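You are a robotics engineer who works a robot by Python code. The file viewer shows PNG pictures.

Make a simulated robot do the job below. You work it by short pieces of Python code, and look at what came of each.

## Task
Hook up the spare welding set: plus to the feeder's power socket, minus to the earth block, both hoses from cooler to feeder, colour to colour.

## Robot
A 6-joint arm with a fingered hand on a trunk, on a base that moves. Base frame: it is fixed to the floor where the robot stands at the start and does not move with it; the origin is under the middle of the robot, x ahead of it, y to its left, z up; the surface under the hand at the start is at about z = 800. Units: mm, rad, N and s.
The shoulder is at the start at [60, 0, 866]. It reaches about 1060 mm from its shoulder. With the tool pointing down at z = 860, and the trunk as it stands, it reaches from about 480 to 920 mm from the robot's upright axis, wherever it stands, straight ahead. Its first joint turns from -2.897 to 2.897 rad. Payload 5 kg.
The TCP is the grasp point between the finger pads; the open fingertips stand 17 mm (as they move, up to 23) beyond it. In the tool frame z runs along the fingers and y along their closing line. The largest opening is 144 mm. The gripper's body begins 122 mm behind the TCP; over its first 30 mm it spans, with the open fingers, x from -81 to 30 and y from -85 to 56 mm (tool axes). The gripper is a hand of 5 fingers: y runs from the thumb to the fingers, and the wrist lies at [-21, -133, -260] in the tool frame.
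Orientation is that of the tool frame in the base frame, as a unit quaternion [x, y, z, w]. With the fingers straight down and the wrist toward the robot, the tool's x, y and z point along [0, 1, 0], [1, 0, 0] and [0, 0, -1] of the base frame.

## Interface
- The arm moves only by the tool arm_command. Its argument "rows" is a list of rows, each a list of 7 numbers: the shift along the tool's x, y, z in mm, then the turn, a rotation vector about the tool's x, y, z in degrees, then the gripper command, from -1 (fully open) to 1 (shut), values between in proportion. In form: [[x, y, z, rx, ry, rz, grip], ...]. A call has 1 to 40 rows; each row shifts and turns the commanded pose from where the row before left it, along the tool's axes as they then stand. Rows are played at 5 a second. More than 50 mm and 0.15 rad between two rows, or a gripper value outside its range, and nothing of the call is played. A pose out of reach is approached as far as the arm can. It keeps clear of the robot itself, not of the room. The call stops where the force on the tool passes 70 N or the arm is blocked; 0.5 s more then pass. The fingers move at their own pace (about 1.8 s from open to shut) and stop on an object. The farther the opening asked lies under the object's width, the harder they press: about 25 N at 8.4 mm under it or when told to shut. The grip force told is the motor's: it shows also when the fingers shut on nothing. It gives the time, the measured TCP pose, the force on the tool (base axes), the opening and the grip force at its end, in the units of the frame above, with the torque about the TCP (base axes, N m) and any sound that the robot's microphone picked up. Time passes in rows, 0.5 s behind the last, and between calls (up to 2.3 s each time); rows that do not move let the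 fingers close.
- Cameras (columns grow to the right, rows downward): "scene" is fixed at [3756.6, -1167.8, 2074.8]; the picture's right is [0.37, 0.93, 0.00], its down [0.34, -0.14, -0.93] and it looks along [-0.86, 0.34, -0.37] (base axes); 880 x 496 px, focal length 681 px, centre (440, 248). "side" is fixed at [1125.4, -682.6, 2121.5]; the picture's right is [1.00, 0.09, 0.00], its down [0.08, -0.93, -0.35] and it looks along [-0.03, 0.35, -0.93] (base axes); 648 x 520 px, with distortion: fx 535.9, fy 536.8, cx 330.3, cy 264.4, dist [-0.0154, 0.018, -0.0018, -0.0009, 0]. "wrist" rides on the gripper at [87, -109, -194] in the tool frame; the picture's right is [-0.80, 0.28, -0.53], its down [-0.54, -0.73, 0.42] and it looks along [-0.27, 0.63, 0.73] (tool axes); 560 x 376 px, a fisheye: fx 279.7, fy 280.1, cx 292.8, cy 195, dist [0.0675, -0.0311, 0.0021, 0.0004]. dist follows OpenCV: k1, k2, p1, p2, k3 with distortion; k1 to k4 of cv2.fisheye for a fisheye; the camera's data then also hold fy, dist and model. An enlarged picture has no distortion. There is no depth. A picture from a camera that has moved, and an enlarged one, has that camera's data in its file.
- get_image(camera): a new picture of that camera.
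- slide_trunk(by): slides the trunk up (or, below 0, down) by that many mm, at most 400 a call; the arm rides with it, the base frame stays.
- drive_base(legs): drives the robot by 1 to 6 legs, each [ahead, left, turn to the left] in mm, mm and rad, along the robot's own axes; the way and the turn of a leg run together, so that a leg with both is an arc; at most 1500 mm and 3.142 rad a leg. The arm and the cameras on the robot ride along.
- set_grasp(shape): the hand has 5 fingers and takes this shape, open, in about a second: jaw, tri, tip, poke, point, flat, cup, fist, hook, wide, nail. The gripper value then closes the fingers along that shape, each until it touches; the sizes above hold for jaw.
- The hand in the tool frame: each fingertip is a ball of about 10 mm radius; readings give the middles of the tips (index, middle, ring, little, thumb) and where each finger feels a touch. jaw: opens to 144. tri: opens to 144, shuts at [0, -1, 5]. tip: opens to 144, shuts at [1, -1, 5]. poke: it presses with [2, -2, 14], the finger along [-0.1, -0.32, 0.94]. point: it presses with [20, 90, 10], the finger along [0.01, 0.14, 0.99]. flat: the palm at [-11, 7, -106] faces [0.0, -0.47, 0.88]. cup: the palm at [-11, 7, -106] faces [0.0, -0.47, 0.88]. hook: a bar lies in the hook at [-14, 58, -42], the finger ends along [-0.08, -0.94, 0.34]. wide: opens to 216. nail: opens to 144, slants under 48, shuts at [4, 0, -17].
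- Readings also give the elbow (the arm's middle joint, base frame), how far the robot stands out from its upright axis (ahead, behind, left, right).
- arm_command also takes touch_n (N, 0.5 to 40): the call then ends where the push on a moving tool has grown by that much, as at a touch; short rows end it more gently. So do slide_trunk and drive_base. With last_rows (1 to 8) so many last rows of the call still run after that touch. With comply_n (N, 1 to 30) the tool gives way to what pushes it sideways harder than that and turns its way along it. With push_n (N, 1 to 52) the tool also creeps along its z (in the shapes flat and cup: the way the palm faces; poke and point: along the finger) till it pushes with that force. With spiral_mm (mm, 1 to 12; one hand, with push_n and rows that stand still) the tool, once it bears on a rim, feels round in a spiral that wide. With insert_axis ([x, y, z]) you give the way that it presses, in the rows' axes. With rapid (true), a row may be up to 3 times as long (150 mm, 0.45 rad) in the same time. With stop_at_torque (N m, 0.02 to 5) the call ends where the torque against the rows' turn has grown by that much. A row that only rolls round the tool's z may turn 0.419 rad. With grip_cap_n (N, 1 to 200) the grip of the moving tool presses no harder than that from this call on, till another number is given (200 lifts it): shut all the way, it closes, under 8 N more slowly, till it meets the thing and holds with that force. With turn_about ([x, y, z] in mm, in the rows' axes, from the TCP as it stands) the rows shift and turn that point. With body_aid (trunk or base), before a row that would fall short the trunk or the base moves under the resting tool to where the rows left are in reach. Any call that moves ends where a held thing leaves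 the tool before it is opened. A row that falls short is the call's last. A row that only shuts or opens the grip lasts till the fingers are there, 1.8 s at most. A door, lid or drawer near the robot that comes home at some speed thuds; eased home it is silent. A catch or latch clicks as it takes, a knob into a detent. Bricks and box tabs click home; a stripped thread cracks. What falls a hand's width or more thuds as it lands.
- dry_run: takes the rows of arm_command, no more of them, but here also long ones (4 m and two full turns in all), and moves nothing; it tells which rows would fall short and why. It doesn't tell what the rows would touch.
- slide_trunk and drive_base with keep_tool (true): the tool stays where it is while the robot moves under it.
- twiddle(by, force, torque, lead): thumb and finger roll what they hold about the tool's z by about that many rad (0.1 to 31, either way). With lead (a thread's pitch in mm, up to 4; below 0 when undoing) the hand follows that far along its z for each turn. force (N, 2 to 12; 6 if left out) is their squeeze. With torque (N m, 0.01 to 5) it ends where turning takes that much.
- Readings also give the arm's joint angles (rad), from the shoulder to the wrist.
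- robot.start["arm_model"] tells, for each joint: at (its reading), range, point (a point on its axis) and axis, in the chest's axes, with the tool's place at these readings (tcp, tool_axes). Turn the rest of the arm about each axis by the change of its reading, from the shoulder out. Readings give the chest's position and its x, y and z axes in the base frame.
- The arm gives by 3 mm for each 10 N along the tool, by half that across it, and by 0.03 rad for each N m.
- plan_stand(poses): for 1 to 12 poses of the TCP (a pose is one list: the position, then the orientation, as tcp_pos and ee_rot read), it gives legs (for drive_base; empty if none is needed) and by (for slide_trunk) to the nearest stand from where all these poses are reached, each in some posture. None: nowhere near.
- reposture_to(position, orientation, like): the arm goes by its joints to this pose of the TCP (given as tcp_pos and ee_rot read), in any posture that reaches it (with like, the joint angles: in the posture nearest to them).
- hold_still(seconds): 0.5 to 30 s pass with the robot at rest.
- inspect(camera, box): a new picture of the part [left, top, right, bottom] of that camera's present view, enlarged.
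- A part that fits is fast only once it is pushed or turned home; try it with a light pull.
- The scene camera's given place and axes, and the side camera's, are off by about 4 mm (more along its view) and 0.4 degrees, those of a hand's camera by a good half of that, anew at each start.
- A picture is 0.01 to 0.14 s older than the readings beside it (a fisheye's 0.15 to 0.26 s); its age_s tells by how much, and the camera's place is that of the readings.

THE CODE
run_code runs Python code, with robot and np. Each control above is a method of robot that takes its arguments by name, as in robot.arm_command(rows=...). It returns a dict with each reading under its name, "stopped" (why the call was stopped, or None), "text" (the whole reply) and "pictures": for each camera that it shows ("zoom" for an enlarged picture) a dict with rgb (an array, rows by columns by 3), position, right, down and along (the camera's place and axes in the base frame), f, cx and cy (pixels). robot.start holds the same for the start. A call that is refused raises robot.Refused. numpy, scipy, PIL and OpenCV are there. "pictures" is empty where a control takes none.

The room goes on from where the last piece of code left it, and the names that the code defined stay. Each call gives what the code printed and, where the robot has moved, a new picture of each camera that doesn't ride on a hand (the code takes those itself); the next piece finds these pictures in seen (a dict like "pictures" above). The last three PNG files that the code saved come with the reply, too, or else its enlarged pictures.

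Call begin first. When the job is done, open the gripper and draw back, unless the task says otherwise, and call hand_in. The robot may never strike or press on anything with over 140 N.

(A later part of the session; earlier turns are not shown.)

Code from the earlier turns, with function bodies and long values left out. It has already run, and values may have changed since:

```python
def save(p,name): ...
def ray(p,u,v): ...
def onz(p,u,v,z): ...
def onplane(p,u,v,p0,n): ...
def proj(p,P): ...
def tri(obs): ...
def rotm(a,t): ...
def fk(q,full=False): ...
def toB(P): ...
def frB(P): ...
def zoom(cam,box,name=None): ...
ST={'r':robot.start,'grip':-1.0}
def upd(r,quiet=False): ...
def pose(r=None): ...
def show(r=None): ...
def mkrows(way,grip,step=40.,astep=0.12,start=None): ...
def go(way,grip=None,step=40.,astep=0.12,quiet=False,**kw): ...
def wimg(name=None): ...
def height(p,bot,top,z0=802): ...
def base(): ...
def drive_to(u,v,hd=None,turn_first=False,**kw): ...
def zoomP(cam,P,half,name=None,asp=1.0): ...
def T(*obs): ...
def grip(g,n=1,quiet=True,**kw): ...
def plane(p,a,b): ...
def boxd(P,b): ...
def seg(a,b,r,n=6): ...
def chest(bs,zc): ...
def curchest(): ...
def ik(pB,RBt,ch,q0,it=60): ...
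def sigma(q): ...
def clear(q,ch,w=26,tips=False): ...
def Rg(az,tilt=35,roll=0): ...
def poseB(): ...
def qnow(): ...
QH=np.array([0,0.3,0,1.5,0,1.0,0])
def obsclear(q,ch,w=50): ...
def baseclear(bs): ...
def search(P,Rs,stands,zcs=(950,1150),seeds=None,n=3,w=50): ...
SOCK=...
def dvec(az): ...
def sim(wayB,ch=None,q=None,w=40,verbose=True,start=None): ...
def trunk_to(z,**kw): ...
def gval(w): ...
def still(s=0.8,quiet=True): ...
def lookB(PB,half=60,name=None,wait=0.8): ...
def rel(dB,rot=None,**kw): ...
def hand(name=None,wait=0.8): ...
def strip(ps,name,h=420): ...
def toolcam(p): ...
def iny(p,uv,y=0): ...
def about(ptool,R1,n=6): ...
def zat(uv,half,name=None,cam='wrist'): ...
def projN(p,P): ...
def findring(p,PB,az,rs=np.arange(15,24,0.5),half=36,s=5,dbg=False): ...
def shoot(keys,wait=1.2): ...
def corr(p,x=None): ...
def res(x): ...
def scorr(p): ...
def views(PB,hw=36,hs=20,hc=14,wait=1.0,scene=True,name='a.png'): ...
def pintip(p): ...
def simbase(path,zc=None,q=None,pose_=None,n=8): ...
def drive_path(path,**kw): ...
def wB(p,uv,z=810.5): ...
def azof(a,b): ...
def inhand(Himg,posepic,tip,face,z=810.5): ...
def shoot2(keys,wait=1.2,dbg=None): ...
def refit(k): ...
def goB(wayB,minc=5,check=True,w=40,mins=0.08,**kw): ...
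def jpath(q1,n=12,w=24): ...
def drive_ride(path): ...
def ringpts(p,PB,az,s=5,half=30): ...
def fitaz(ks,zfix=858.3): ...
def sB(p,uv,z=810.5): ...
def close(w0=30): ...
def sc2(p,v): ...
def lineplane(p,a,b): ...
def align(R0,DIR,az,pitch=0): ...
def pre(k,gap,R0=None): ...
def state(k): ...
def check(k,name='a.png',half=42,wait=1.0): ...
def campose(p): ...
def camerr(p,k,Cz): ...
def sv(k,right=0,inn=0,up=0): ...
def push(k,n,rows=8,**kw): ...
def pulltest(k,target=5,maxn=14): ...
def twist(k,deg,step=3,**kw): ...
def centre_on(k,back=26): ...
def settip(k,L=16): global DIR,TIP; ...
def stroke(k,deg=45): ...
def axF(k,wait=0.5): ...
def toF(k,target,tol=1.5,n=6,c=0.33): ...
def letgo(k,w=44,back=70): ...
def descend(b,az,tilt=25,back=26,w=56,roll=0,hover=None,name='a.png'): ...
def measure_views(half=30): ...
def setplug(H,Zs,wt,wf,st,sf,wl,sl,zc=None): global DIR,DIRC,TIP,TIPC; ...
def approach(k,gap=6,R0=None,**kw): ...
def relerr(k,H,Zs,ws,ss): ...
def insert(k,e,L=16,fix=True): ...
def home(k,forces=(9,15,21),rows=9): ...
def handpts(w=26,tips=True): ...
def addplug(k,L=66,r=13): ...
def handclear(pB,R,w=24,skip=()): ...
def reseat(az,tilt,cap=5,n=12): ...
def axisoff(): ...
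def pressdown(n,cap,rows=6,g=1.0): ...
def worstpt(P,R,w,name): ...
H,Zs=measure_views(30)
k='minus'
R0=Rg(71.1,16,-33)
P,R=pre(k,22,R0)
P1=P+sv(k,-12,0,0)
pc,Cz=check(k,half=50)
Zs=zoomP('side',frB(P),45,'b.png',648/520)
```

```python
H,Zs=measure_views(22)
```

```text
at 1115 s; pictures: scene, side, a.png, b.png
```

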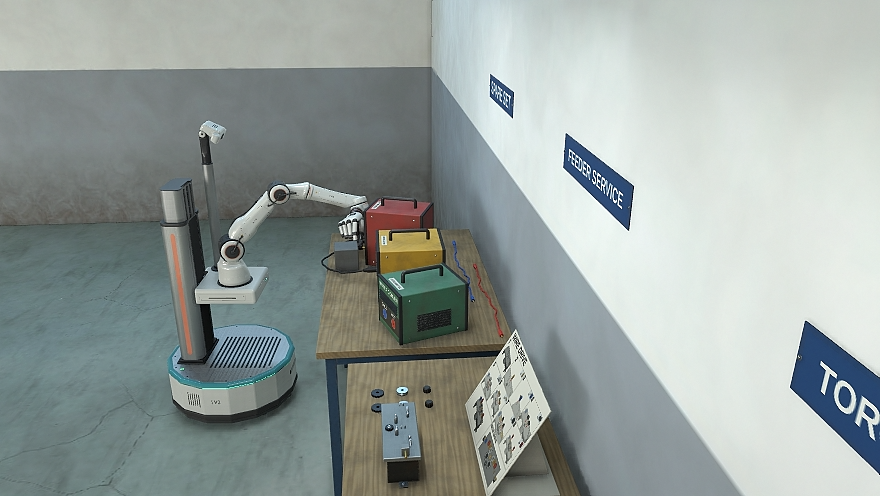

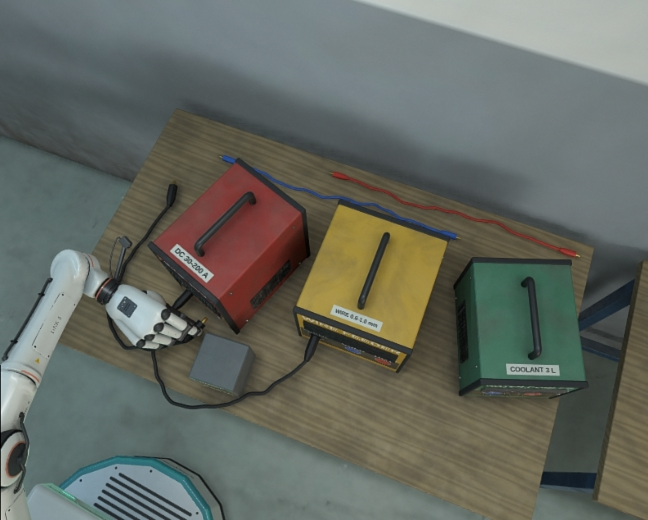

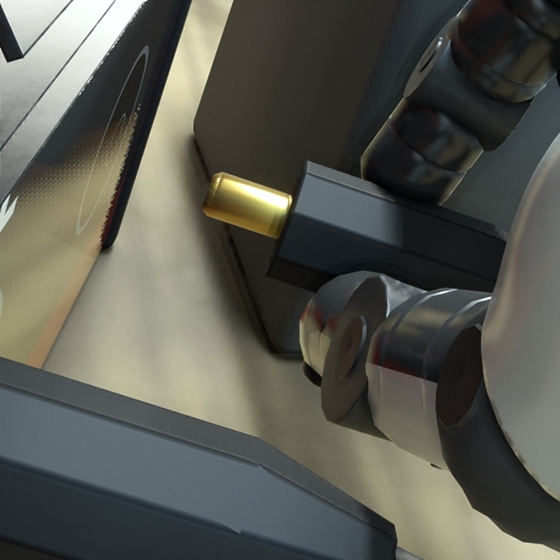

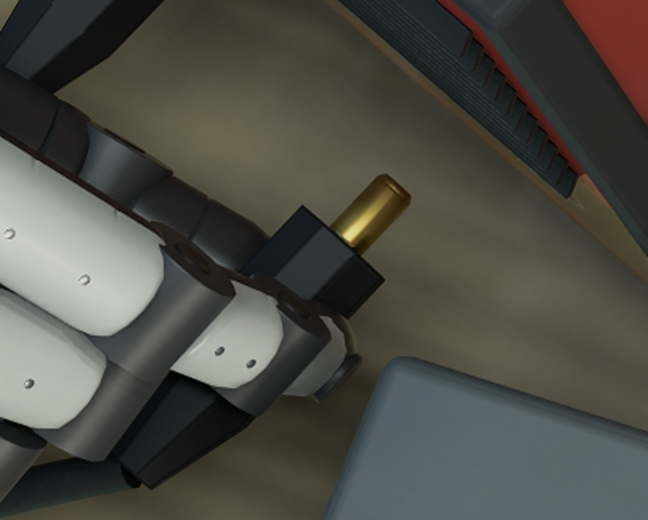

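```python
setplug(H,Zs,(210,194),(286,217),(397,185),(345,242),((307,161),(500,226)),((397,185),(137,470)))
P,R=pre(k,16,R0);P2,_=pre(k,5,R0)
goB([(P+sv(k,-3,0,0),R),(P2,R)],step=2.5,astep=0.03,w=23,minc=-3,touch_n=3.5)
pc,Cz=check(k,half=36);e=camerr(pc,k,Cz)
Zs=zoomP('side',frB(P2+sv(k,0,15,0)),26,'b.png',648/520)
```

```text
tip [367.1 174.4 860.1] [0.7, 0.7] face [362.3 159.6 860.2] [0.7, 0.7] L 15.6 az/pitch pts (72.0, np.float64(-0.4)) lines (71.9, np.float64(0.9))
TIP [35.7 -3.5 16.7] DIR [ 0.958 -0.109  0.267] tilt 15.6
sim: err 0.000 smin 0.24 jump 0.04 [(1, 'earth'), (61, 'red')] [-0.33  0.7   0.    1.19 -1.99  2.32  1.47]
t 1117.7 stop None | B [367.8 153.1 864.4] F_B [-0.1 -0.4 -0.9] M_B [-0.02 -0.02  0.  ] w 22.1 gf 25.1 q [-0.33  0.7   0.    1.2  -1.98  2.31  1.48]
    touch: [[1.5, 11.7, 4.7], -, -, -, [2.4, -9.9, 3.3]] / joints allow a turn about the tool's z of: [0.349, -3.84] / stops so far: 1, the hardest at 118 N
   socket by z [-44.1  14.8   0. ] by radius [ 32.8 -10.6 -62.9] score 7
   tip right/in/up [ 0.3 -3.2  0.9] F [ 0.7 -0.6 -0.7]
   by camera: right/in/up [47.5 -3.3 -0.6] yaw -0.0 pitch 0.2 tip px [241. 226.]
at 1119 s; pictures: scene, side, a.png, b.png
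```

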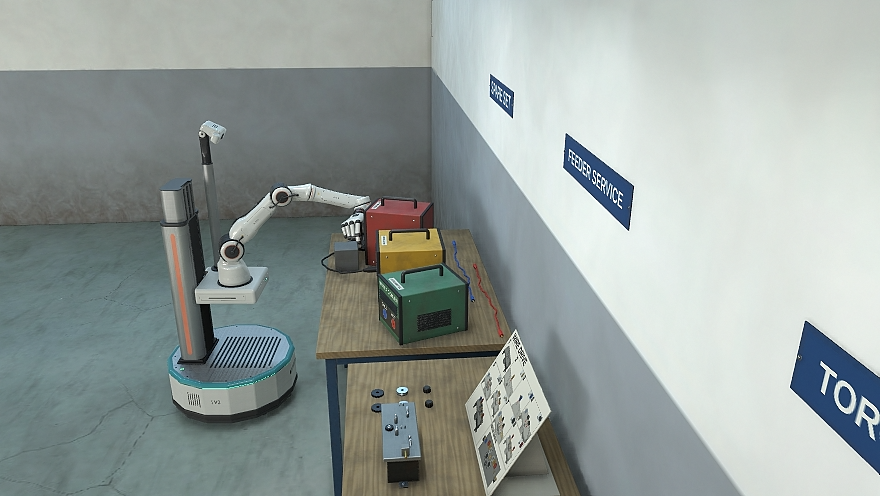

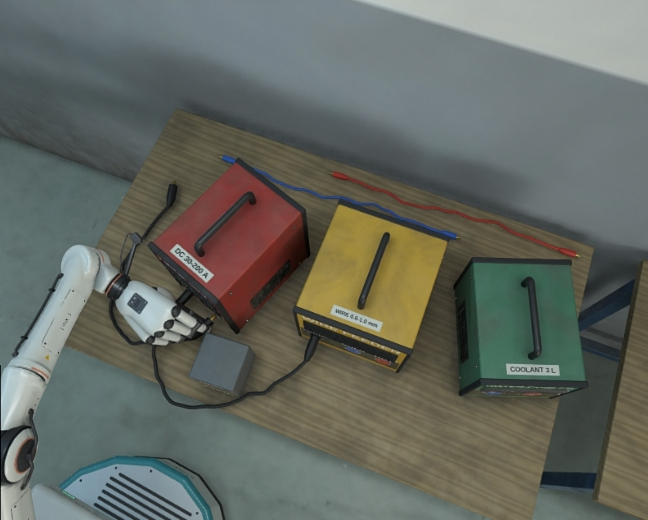

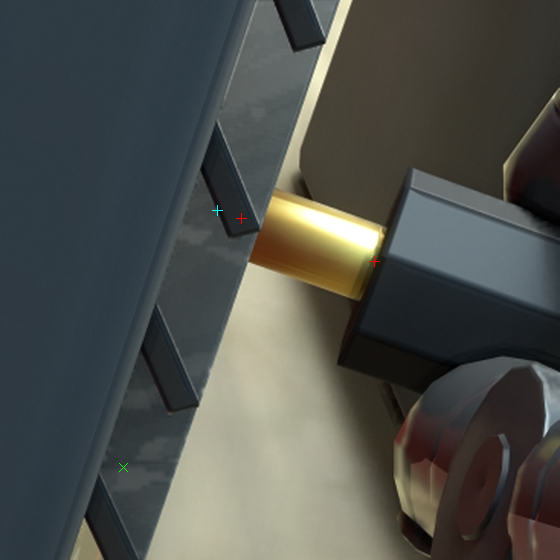

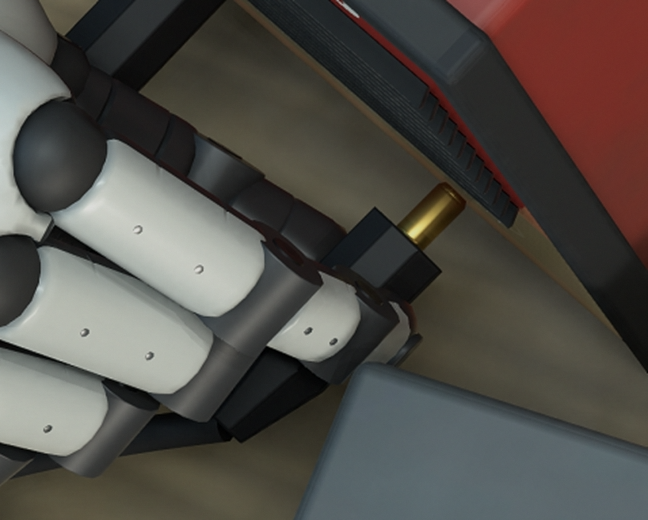

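```python
r=insert(k,np.array([0.8,-3.5,0.6]))
still(0.6);state(k)
Zs=zoomP('side',frB(P2+sv(k,0,15,0)),26,'b.png',648/520)
H=hand('a.png')
```

```text
t 1121.7 stop stopped in row 10: the force on the tool changed by as much as was asked; the commanded pose now lies on the row's line, as far along as the tool got | B [370.5 160.8 862.8] F_B [-0.7 -2.5 -0.9] M_B [ 0.02 -0.    0.01] w 22.1 gf 25.1 q [-0.32  0.72  0.    1.16 -1.98  2.31  1.46]
    touch: [[1.6, 11.8, 5.0], -, -, -, [2.3, -10.6, 3.0]] / joints allow a turn about the tool's z of: [0.349, -3.84] / stops so far: 1, the hardest at 118 N / stopped in row 10: the force on the tool changed by as much as was asked; the commanded pose now lies on the row's line, as far along as the tool got
   tip right/in/up [ 0.2  5.3 -0.6] F [ 0.1 -2.6 -0.9]
   tip right/in/up [ 0.2  5.3 -0.5] F [-0.8 -3.1 -1.9]
at 1123 s; pictures: scene, side, b.png, a.png
```

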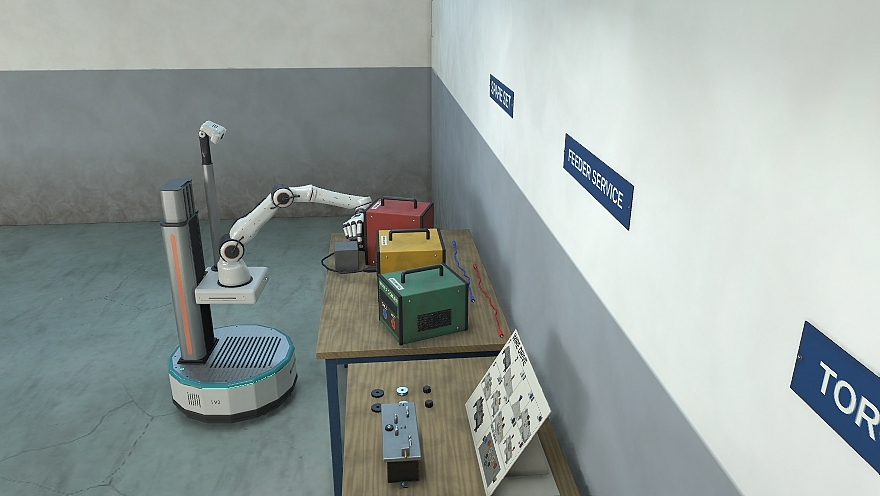

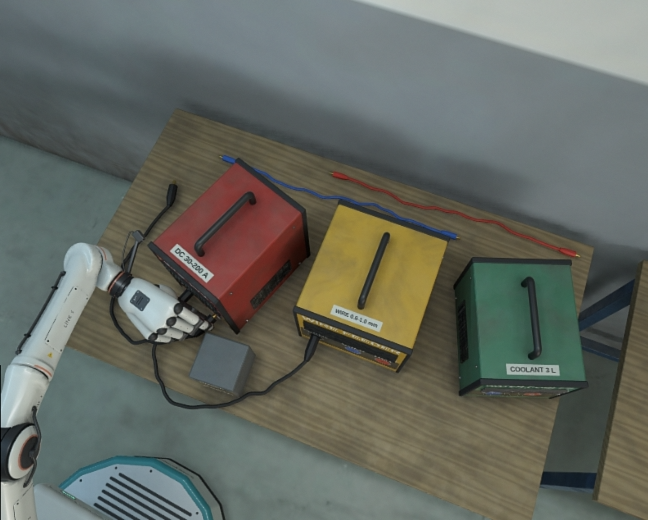

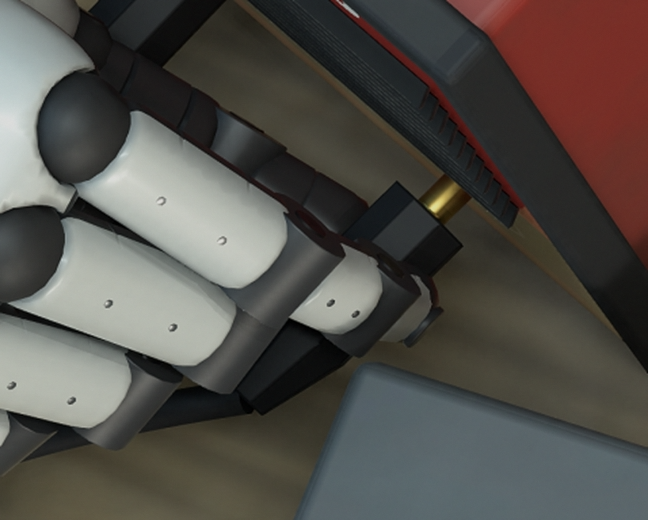

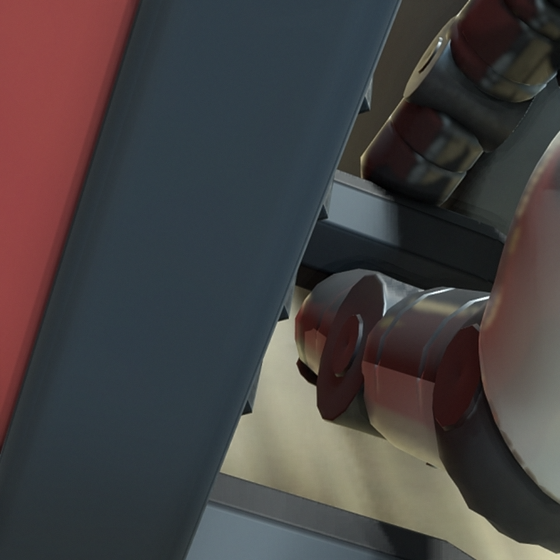

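```python
ok=home(k,(9,15,21,24))
print(ok)
Zs=zoomP('side',frB(P2+sv(k,0,15,0)),26,'b.png',648/520)
```

```text
t 1125.0 stop None | B [370.  163.7 864.2] F_B [-0.8 -4.2 -1.9] M_B [ 0.02  0.02 -0.05] w 22.1 gf 25.0 q [-0.32  0.74  0.    1.13 -1.99  2.32  1.45]
    mean force: [-2.49, -3.6, -0.85] / touch: [[2.2, 11.6, 4.9], -, -, -, [1.6, -9.8, 2.6]] / joints allow a turn about the tool's z of: [0.349, -3.84] / stops so far: 1, the hardest at 118 N
   tip right/in/up [-1.1  7.8  0.8] F [ 0.6 -4.2 -1.9]
t 1127.0 stop None | B [371.9 167.6 864. ] F_B [ -3.6 -14.3   0.5] M_B [-0.02  0.   -0.03] w 22.1 gf 25.3 q [-0.31  0.75  0.    1.11 -2.    2.33  1.43]
    mean force: [-5.91, -8.65, 0.13] / touch: [[0.9, 12.7, 5.7], -, -, -, [1.8, -9.0, 2.4]] / joints allow a turn about the tool's z of: [0.349, -3.84] / stops so far: 1, the hardest at 118 N
   tip right/in/up [-0.5 12.1  0.6] F [  1.3 -14.7   0.5]
t 1129.2 stop None | B [372.2 174.1 864.9] F_B [ -3.1 -17.3   0.3] M_B [ 0.03 -0.02 -0.18] w 22.2 gf 24.9 q [-0.31  0.77  0.    1.07 -2.01  2.33  1.41]
    mean force: [-7.58, -13.14, 1.07] / touch: [[1.1, 13.5, 5.4], -, -, -, [-0.7, -7.6, 3.0]] / joints allow a turn about the tool's z of: [0.349, -3.84] / heard: snap / stops so far: 1, the hardest at 118 N
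   tip right/in/up [-2.1 18.4  1.6] F [  2.6 -17.4   0.3]
True
at 1129 s; pictures: scene, side, b.png
```

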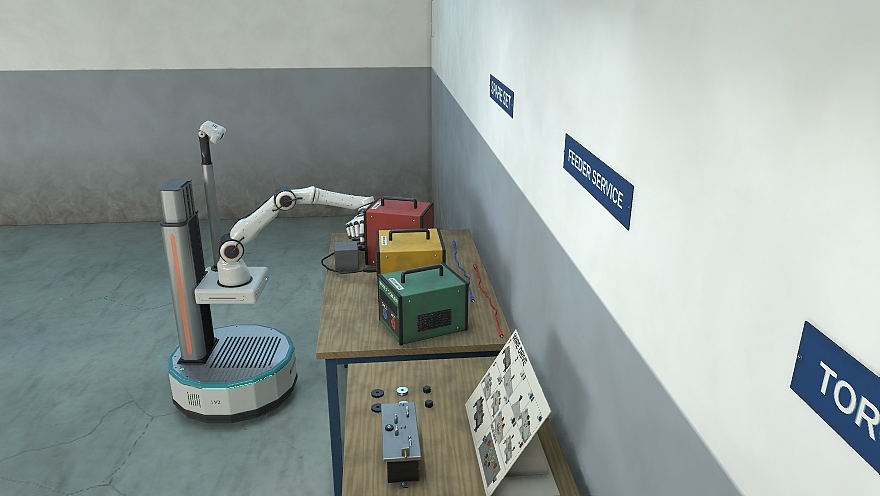

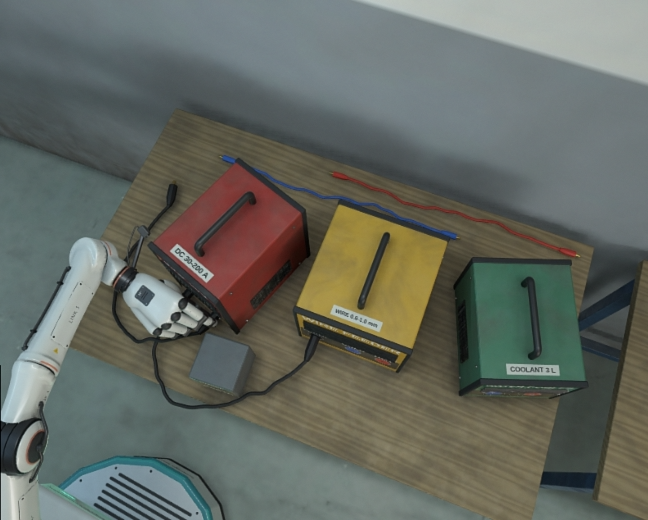

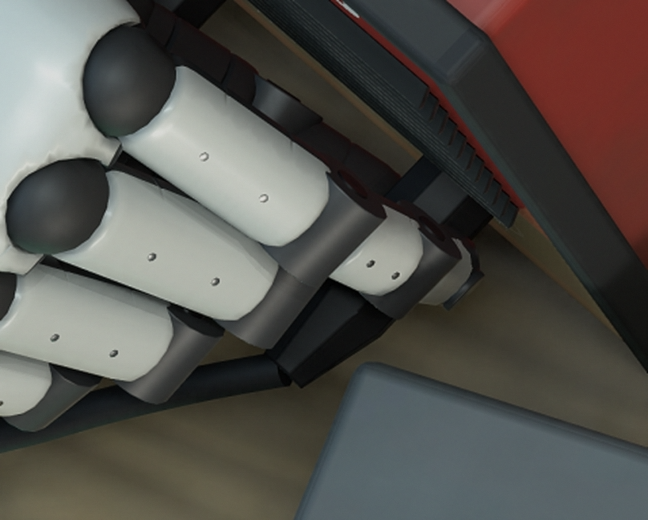

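```python
toF(k,-12);toF(k,5);toF(k,-1)
grip(gval(34),2)
pb,Rb=poseB()
way=[(pb-Rb[:,2]*15+[0,0,10],Rb),(pb-Rb[:,2]*40+[0,0,40]+sv(k,0,-10,0),Rb)]
print(sim(way,w=34))
goB(way,w=34,step=5,minc=-2,touch_n=5)
goB([(poseB()[0]+sv(k,0,-60,60),Rb)],w=34,step=20,minc=-2)
addplug('minus')
still(0.8)
Zs=zoomP('side',frB([340,170,860]),45,'b.png',648/520)
p=lookB(SOCK['minus'][0],50,'a.png',wait=0)
```

```text
toF -12 [(-17.3, 18.4), (-13.3, 18.1)]
  toF 5 [(-13.3, 18.1), (-1.8, 17.4), (4.7, 16.1)]
  toF -1 [(4.9, 16.2), (1.7, 16.6), (-0.9, 17.2)]
sim: err 0.000 smin 0.19 jump 0.09 [(10, 'red'), (50, 'red')] [-0.36  0.71  0.    1.01 -2.15  2.5   1.18]
{'e': 6.723155142917484e-05, 's': np.float64(0.18554552472601687), 'jump': np.float64(0.09064698747578381), 'c': 10, 'q': array([-0.358,  0.705,  0.   ,  1.009, -2.155,  2.501,  1.182])}
sim: err 0.000 smin 0.19 jump 0.09 [(10, 'red'), (50, 'red')] [-0.36  0.71  0.    1.01 -2.15  2.5   1.18]
t 1141.7 stop None | B [346.9 161.  937. ] F_B [-0.5  0.3 -0.4] M_B [-0.01 -0.01 -0.01] w 35.4 gf 0.0 q [-0.36  0.7   0.    1.01 -2.15  2.5   1.18]
    joints allow a turn about the tool's z of: [0.175, -3.665] / stops so far: 1, the hardest at 118 N
sim: err 0.000 smin 0.18 jump 0.06 [(45, 'red'), (87, 'red')] [-0.41  0.52  0.    1.15 -2.27  2.65  1.04]
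t 1143.1 stop None | B [326.1 104.7 995.8] F_B [ 0.9 -1.1 -0.1] M_B [ 0.01 -0.02  0.  ] w 35.4 gf 0.1 q [-0.41  0.52  0.    1.15 -2.27  2.64  1.05]
    joints allow a turn about the tool's z of: [0.0, -3.665] / stops so far: 1, the hardest at 118 N
at 1144 s; pictures: scene, side, b.png, a.png
```

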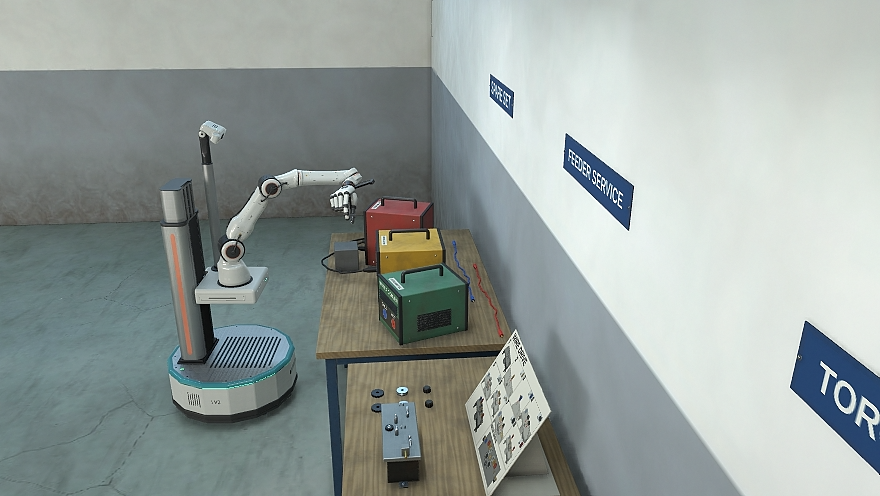

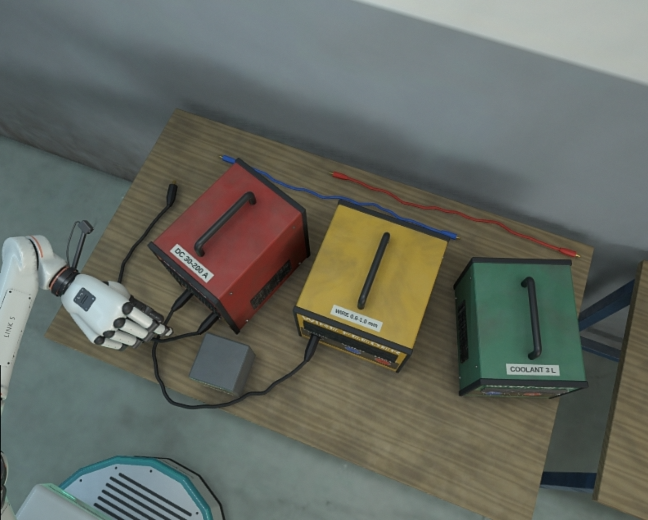

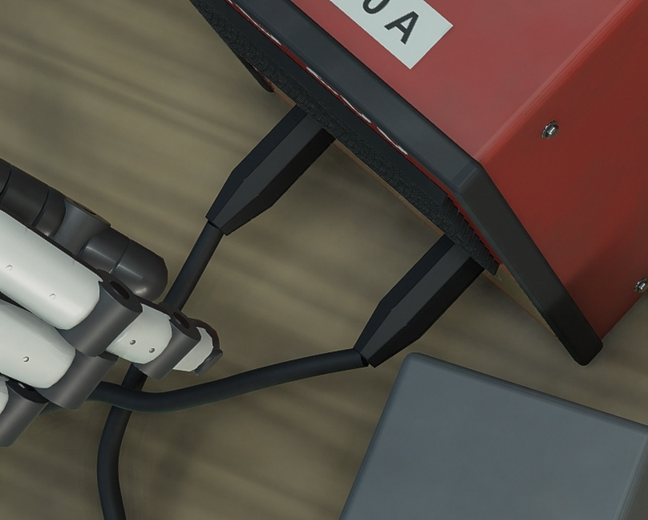

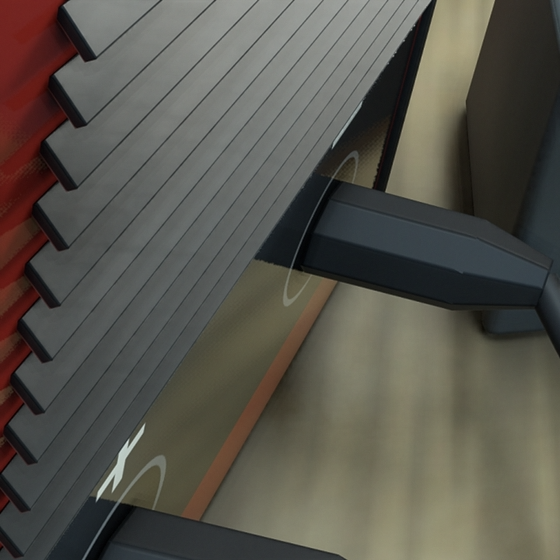

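```python
Zs=zoom('side',[130,165,220,237],'a.png')
for bs in [(230,-420,95),(150,-420,90),(50,-420,85),(-50,-400,80)]:
    for zc in (840,950):
        ch=chest(bs,zc)
        for nm,P,R in [('pick',(80,490,818),Rg(108,22)),('hov',(80,490,950),Rg(108,22))]:
            q,e=ik(np.array(P,float),R,ch,QH,80);print(bs,zc,nm,q.round(2),round(e,4),round(sigma(q),2),clear(q,ch,50),round(baseclear(bs)))
```

```text
(230, -420, 95) 840 pick [-0.24  1.11  0.    0.35 -1.16  1.63  1.25] 0.0001 0.05 [(28, 'bench'), (106, 'bench')] 153
(230, -420, 95) 840 hov [-0.24  1.12  0.    0.03 -1.23  1.93  0.96] 0.1509 0.06 [(122, 'red'), (102, 'bench')] 153
(230, -420, 95) 950 pick [-0.24  1.05  0.    0.71 -1.11  1.33  1.58] 0.0 0.16 [(28, 'bench'), (151, 'bench')] 153
(230, -420, 95) 950 hov [-0.24  1.12  0.    0.27 -1.17  1.69  1.19] 0.0119 0.02 [(135, 'red'), (170, 'red')] 153
(150, -420, 90) 840 pick [-0.23  0.92  0.    0.68 -1.07  1.41  1.36] 0.0001 0.15 [(28, 'bench'), (151, 'bench')] 127
(150, -420, 90) 840 hov [-0.23  0.89  0.    0.43 -1.1   1.66  1.09] 0.088 0.07 [(129, 'red'), (167, 'bench')] 127
(150, -420, 90) 950 pick [-0.23  0.95  0.    0.9  -1.07  1.18  1.61] 0.0001 0.21 [(28, 'bench'), (151, 'bench')] 127
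(150, -420, 90) 950 hov [-0.23  0.93  0.    0.61 -1.08  1.47  1.29] 0.0001 0.13 [(136, 'red'), (195, 'red')] 127
(50, -420, 85) 840 pick [-0.18  0.84  0.    0.82 -0.99  1.25  1.33] 0.0 0.19 [(28, 'bench'), (151, 'bench')] 111
(50, -420, 85) 840 hov [-0.18  0.87  0.    0.46 -1.02  1.57  1.02] 0.0396 0.08 [(133, 'red'), (170, 'bench')] 111
(50, -420, 85) 950 pick [-0.18  0.89  0.    1.   -1.02  1.03  1.58] 0.0 0.23 [(28, 'bench'), (151, 'bench')] 111
(50, -420, 85) 950 hov [-0.18  0.84  0.    0.76 -0.99  1.31  1.28] 0.0 0.17 [(136, 'red'), (207, 'red')] 111
(-50, -400, 80) 840 pick [-0.13  0.74  0.    0.98 -0.9   1.09  1.3 ] 0.0 0.23 [(28, 'bench'), (151, 'bench')] 98
(-50, -400, 80) 840 hov [-0.13  0.85  0.    0.48 -0.94  1.51  0.92] 0.0 0.09 [(136, 'red'), (167, 'bench')] 98
(-50, -400, 80) 950 pick [-0.13  0.81  0.    1.14 -0.97  0.88  1.55] 0.0 0.25 [(28, 'bench'), (151, 'bench')] 98
(-50, -400, 80) 950 hov [-0.13  0.74  0.    0.93 -0.9   1.14  1.25] 0.0 0.22 [(136, 'red'), (207, 'red')] 98
at 1144 s; pictures: a.png
```

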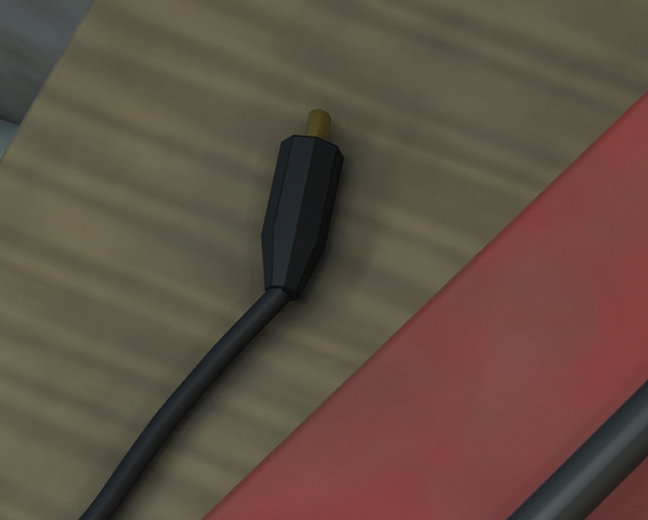

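```python
tp=sB(Zs,(320,115));fc=sB(Zs,(314,150));tl=sB(Zs,(282,290));print(tp,fc,tl,azof(tp,tl))
azA=azof(tp,tl)
goB([([250,90,1050],Rg(95,20))],w=34,step=25,astep=0.1)
trunk_to(950)
drive_ride([(-30,-440,82)])
Pg=fc-dvec(azA)*24
goB([([Pg[0],Pg[1]-60,1000],Rg(azA,22)),([Pg[0],Pg[1],890],Rg(azA,22))],w=48,step=25)
grip(gval(50),2)
p=lookB([Pg[0],Pg[1],810],60,'a.png')
```

```text
[ 97.493 501.57  810.5  ] [102.315 487.15  810.5  ] [118.416 429.43  810.5  ] 106.17355871151806
sim: err 0.000 smin 0.21 jump 0.16 [(93, 'red'), (143, 'red')] [-0.38  0.08  0.    1.35 -1.29  1.85  1.27]
t 1145.9 stop None | B [ 251.9   89.8 1051.4] F_B [-0.6 -0.4 -0.4] M_B [ 0.01 -0.03  0.02] w 35.4 gf 0.0 q [-0.37  0.08  0.    1.35 -1.28  1.85  1.26]
    joints allow a turn about the tool's z of: [0.698, -3.316] / stops so far: 1, the hardest at 118 N
t 1147.8 stop None | B [ 250.    89.  1160.1] F_B [ 0.7  0.1 -0.7] M_B [-0.02  0.01  0.02] w 35.4 gf 0.0 q [-0.38  0.08  0.    1.35 -1.29  1.86  1.26]
    stops so far: 1, the hardest at 118 N
   chest 950.0
t 1150.2 stop None | B [  -1.3  190.3 1160. ] F_B [-0.1 -0.4  0.8] M_B [0.03 0.02 0.01] w 35.4 gf 0.1 q [-0.37  0.08  0.    1.35 -1.28  1.85  1.26]
    stops so far: 1, the hardest at 118 N
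   base [ -35.4 -441.5   81.5]
sim: err 0.000 smin 0.22 jump 0.09 [(83, 'red'), (165, 'red')] [-0.09  0.81  0.    0.96 -0.92  1.06  1.36]
t 1154.3 stop None | B [108.  464.1 889.3] F_B [0.3 0.3 0. ] M_B [-0.01  0.01  0.  ] w 35.4 gf 0.1 q [-0.09  0.8   0.    0.96 -0.93  1.06  1.36]
    joints allow a turn about the tool's z of: [0.349, -0.698] / stops so far: 1, the hardest at 118 N
at 1156 s; pictures: scene, side, a.png
```

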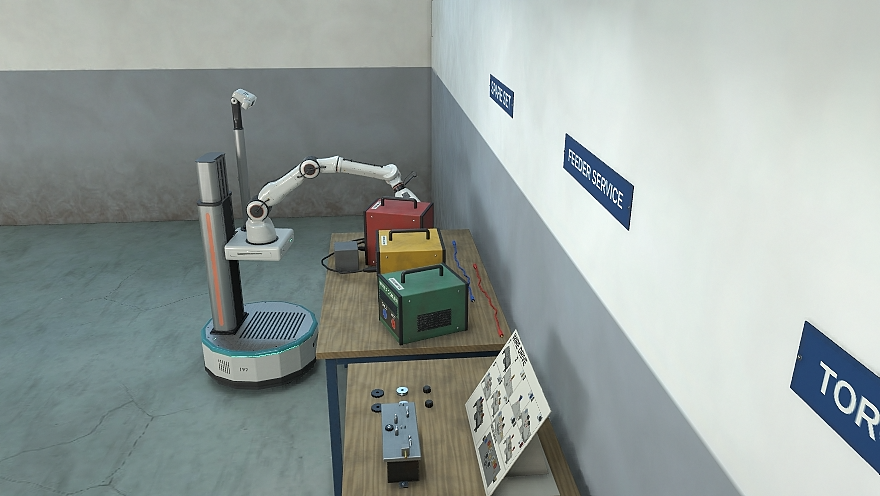

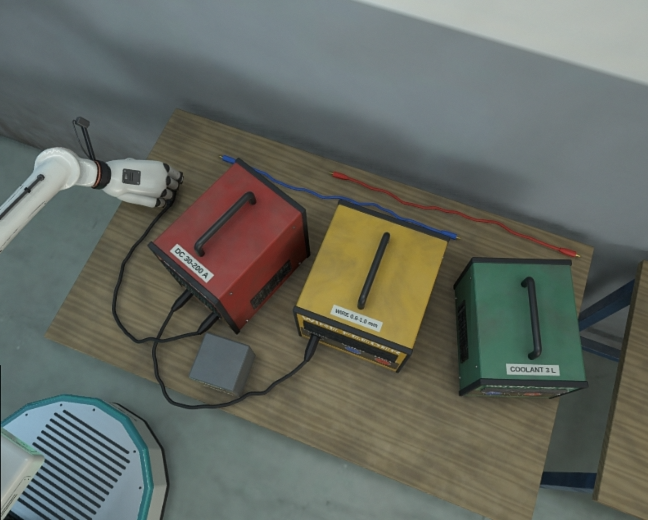

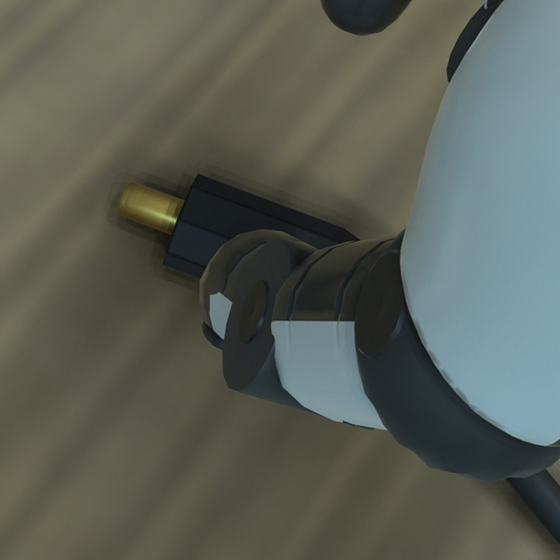

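```python
tpw=wB(p,(123,198));fcw=wB(p,(181,219));e1=wB(p,(199,174),810.5);e2=wB(p,(340,226),810.5)
print(tpw,fcw,azof(tpw,fcw),azof(e1,e2))
azA=(azof(e1,e2)*2+azof(tpw,fcw)+azA)/4
p=descend(fcw,azA,tilt=22,back=27,w=50)
```

```text
[ 93.829 503.28  810.5  ] [ 98.522 488.118 810.5  ] 107.19727891019872 106.81809212510981
sim: err 0.000 smin 0.23 jump 0.06 [(38, 'bench'), (161, 'bench')] [-0.09  0.83  0.    1.07 -0.95  0.93  1.5 ]
t 1157.8 stop None | B [106.9 463.6 826.5] F_B [0.3 0.8 0.2] M_B [-0.05 -0.   -0.01] w 49.9 gf 0.1 q [-0.09  0.84  0.    1.06 -0.95  0.93  1.5 ]
    joints allow a turn about the tool's z of: [0.524, -0.698] / stops so far: 1, the hardest at 118 N
t 1159.9 stop stopped in row 8: the force on the tool changed by as much as was asked; the commanded pose now lies on the row's line, as far along as the tool got | B [105.5 461.6 818.4] F_B [-0.1 -0.4  0.6] M_B [0.03 0.02 0.01] w 51.3 gf 0.0 q [-0.09  0.84  0.    1.08 -0.96  0.91  1.53]
    touch: [-, -, -, -, [-8.5, -39.1, 16.1]] / joints allow a turn about the tool's z of: [0.524, -0.698] / stops so far: 1, the hardest at 118 N / stopped in row 8: the force on the tool changed by as much as was asked; the commanded pose now lies on the row's line, as far along as the tool got
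at 1161 s; pictures: scene, side, a.png
```

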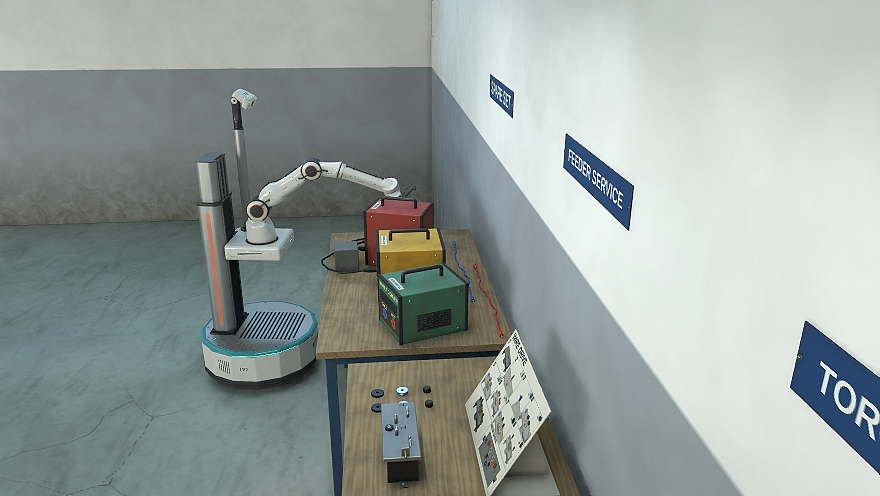

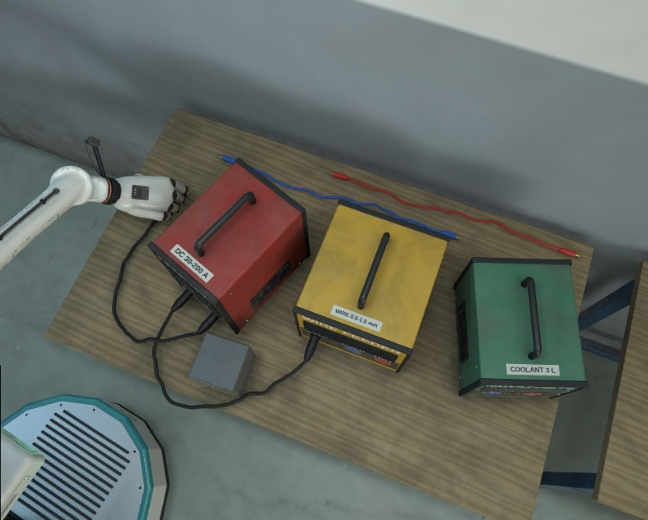

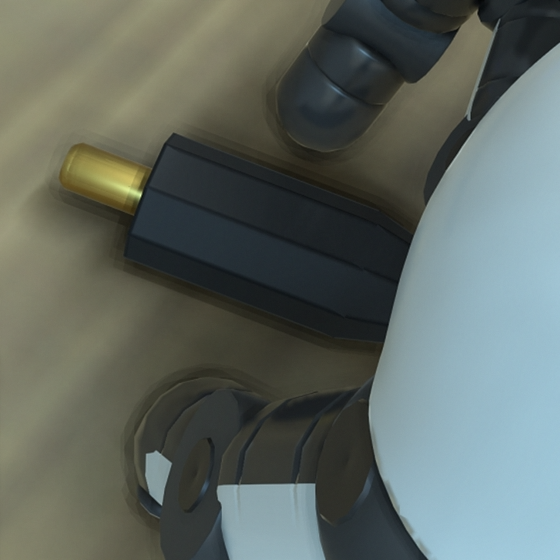

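```python
grip(gval(34),2)
r=pressdown(4,200,4,g=gval(34))
r=close(30);print(r['fingertips'][0],r['fingertips'][4])
H=hand('a.png')
rel([0,0,24],step=8,quiet=True);rel([0,-40,50],step=15)
H=hand('b.png')
```

```text
t 1163.4 stop None | B [104.7 462.4 818.3] F_B [-1.6 -1.2  4.7] M_B [-0.06  0.15  0.01] w 33.2 gf 0.1 q [-0.09  0.84  0.    1.08 -0.96  0.9   1.53]
    mean force: [-0.77, -0.64, 3.12] / touch: [-, -, -, -, [-7.7, -31.8, 16.5]] / joints allow a turn about the tool's z of: [0.524, -0.698] / stops so far: 1, the hardest at 118 N
    tips [0.3, 27.7, 6.7] [-0.3, -28.7, 5.1]
t 1165.6 stop None | B [105.8 462.6 817.9] F_B [-0.8  0.2  3.1] M_B [-0.01  0.14  0.  ] w 16.5 gf 25.4 q [-0.09  0.84  0.    1.08 -0.96  0.9   1.53]
    mean force: [-0.73, -0.02, 4.0] / touch: [[0.4, 9.1, 6.3], -, -, -, [0.9, -14.7, 6.0]] / joints allow a turn about the tool's z of: [0.524, -0.698] / stops so far: 1, the hardest at 118 N
[0.8, 16.0, 4.9] [1.3, -20.7, 3.8]
t 1169.0 stop None | B [105.4 422.3 891. ] F_B [ 0.4  1.2 -1. ] M_B [ 0.    0.02 -0.01] w 14.6 gf 25.1 q [-0.09  0.65  0.    1.22 -0.94  0.96  1.46]
    touch: [[1.3, 8.2, 5.9], -, -, -, [1.2, -13.3, 4.3]] / joints allow a turn about the tool's z of: [0.698, -0.698] / stops so far: 1, the hardest at 118 N
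at 1170 s; pictures: scene, side, a.png, b.png
```

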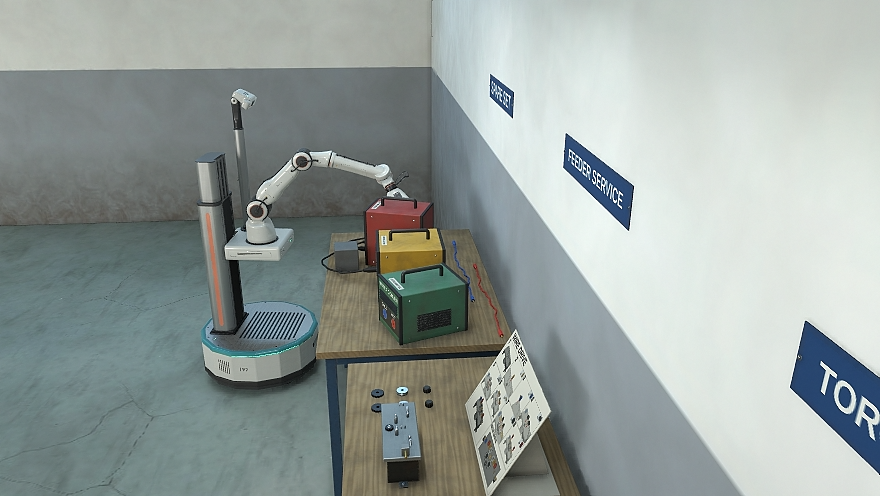

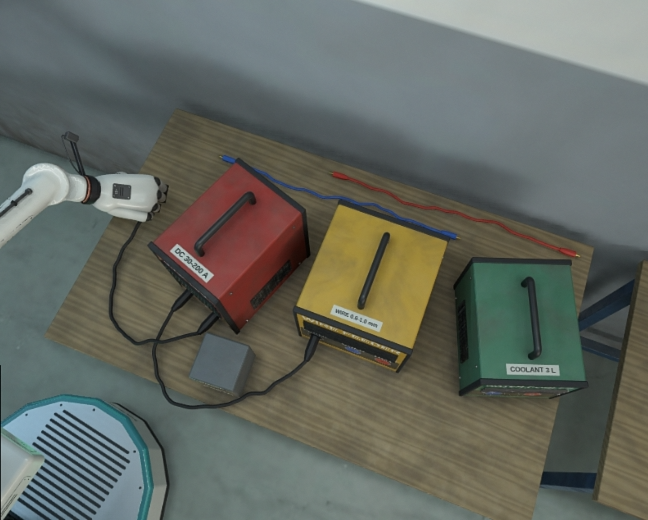

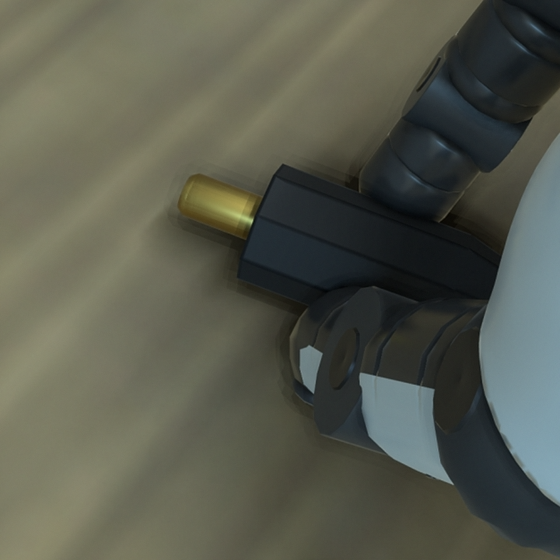

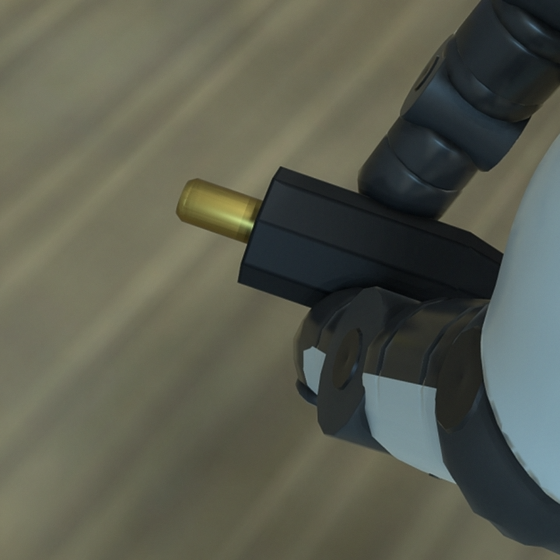

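```python
goB([([120,330,1000],Rg(103,22)),([130,190,1040],Rg(98,22))],w=23,step=20)
print([l for l in ST['r']['text'].split('\n') if 'touch' in l])
drive_ride([(100,-640,86)])
H=hand('a.png')
```

```text
sim: err 0.000 smin 0.28 jump 0.09 [(49, 'red'), (150, 'red')] [-0.05 -0.05  0.    1.79 -0.98  1.16  1.41]
t 1173.5 stop None | B [ 128.7  188.2 1039.1] F_B [-0.3 -0.1 -0.5] M_B [-0.05 -0.01 -0.05] w 15.7 gf 10.7 q [-0.06 -0.05  0.    1.8  -0.99  1.15  1.43]
    touch: [[0.9, 8.8, 6.5], -, -, -, [0.6, -12.9, 3.6]] / joints allow a turn about the tool's z of: [2.793, -0.698] / stops so far: 1, the hardest at 118 N
['touch: [[0.9, 8.8, 6.5], -, -, -, [0.6, -12.9, 3.6]]']
t 1176.1 stop None | B [ 214.6    0.6 1038.9] F_B [-0.9 -0.6 -0.6] M_B [-0.01  0.02  0.  ] w 15.4 gf 11.2 q [-0.06 -0.05  0.    1.8  -0.99  1.16  1.43]
    touch: [[1.8, 9.4, 6.0], -, -, -, [1.3, -13.1, 4.4]] / stops so far: 1, the hardest at 118 N
   base [  99.6 -637.1   85.9]
at 1177 s; pictures: scene, side, a.png
```

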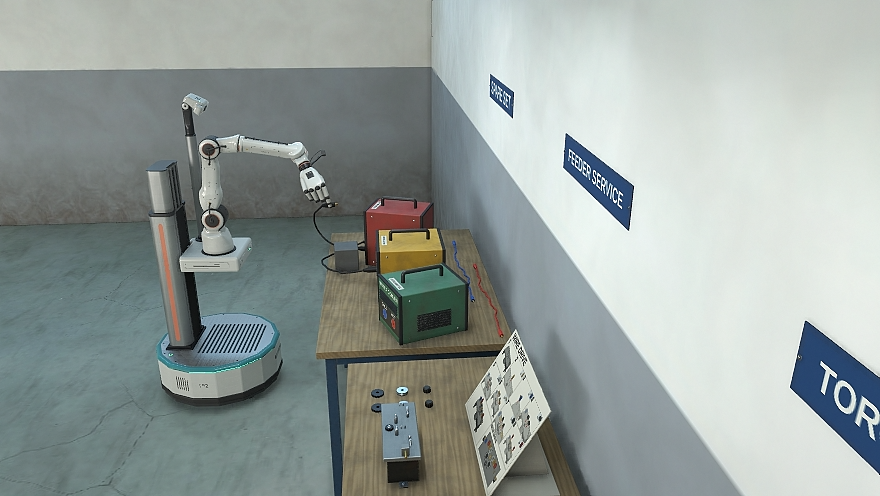

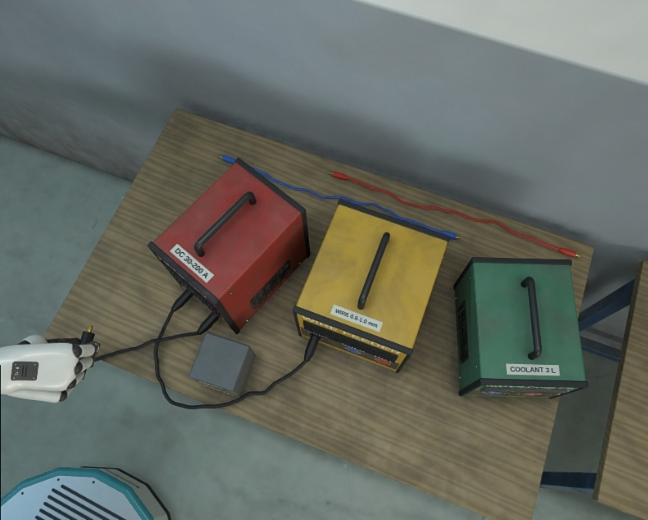

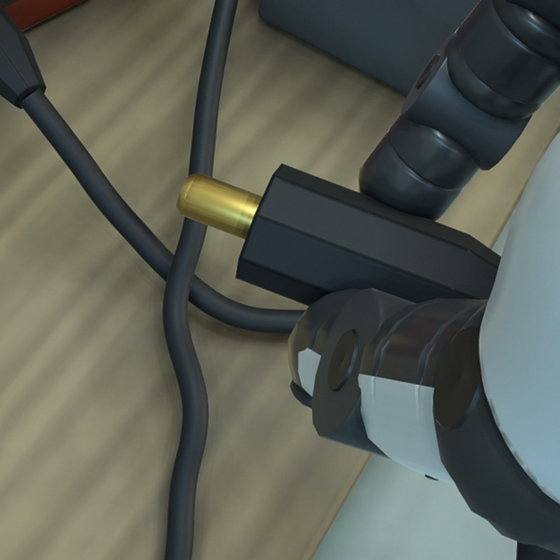

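```python
drive_ride([(380,-760,90)])
trunk_to(860)
k='earth'
goB([([462,-95,900],Rg(93.6,22,-15))],w=23,step=15,astep=0.07)
H,Zs=measure_views(30)
```

```text
t 1179.4 stop None | B [ 450.3 -115.2 1039. ] F_B [-0.6 -0.2 -0.5] M_B [ 0.02 -0.03  0.01] w 15.1 gf 24.7 q [-0.06 -0.05  0.    1.8  -0.99  1.16  1.43]
    touch: [[1.6, 9.4, 6.1], -, -, -, [0.8, -12.6, 4.0]] / stops so far: 1, the hardest at 118 N
   base [ 387.3 -756.5   89.8]
t 1181.3 stop None | B [ 448.7 -115.5  949.5] F_B [-0.9 -0.5 -1.7] M_B [ 0.   -0.01  0.  ] w 15.1 gf 24.5 q [-0.06 -0.05  0.    1.8  -0.99  1.16  1.43]
    touch: [[1.2, 10.1, 5.9], -, -, -, [0.9, -13.3, 3.9]] / stops so far: 1, the hardest at 118 N
   chest 861.5
sim: err 0.000 smin 0.37 jump 0.13 [(124, 'earth'), (230, 'earth')] [-0.21  0.14  0.    1.81 -1.46  1.4   1.83]
t 1183.0 stop None | B [462.7 -94.8 899.7] F_B [-1.   0.  -1.1] M_B [ 0.02  0.03 -0.02] w 15.1 gf 25.0 q [-0.21  0.14  0.    1.81 -1.46  1.4   1.83]
    touch: [[1.0, 10.3, 5.7], -, -, -, [1.1, -12.8, 4.4]] / joints allow a turn about the tool's z of: [2.443, -1.222] / stops so far: 1, the hardest at 118 N
at 1184 s; pictures: scene, side, a.png, b.png
```

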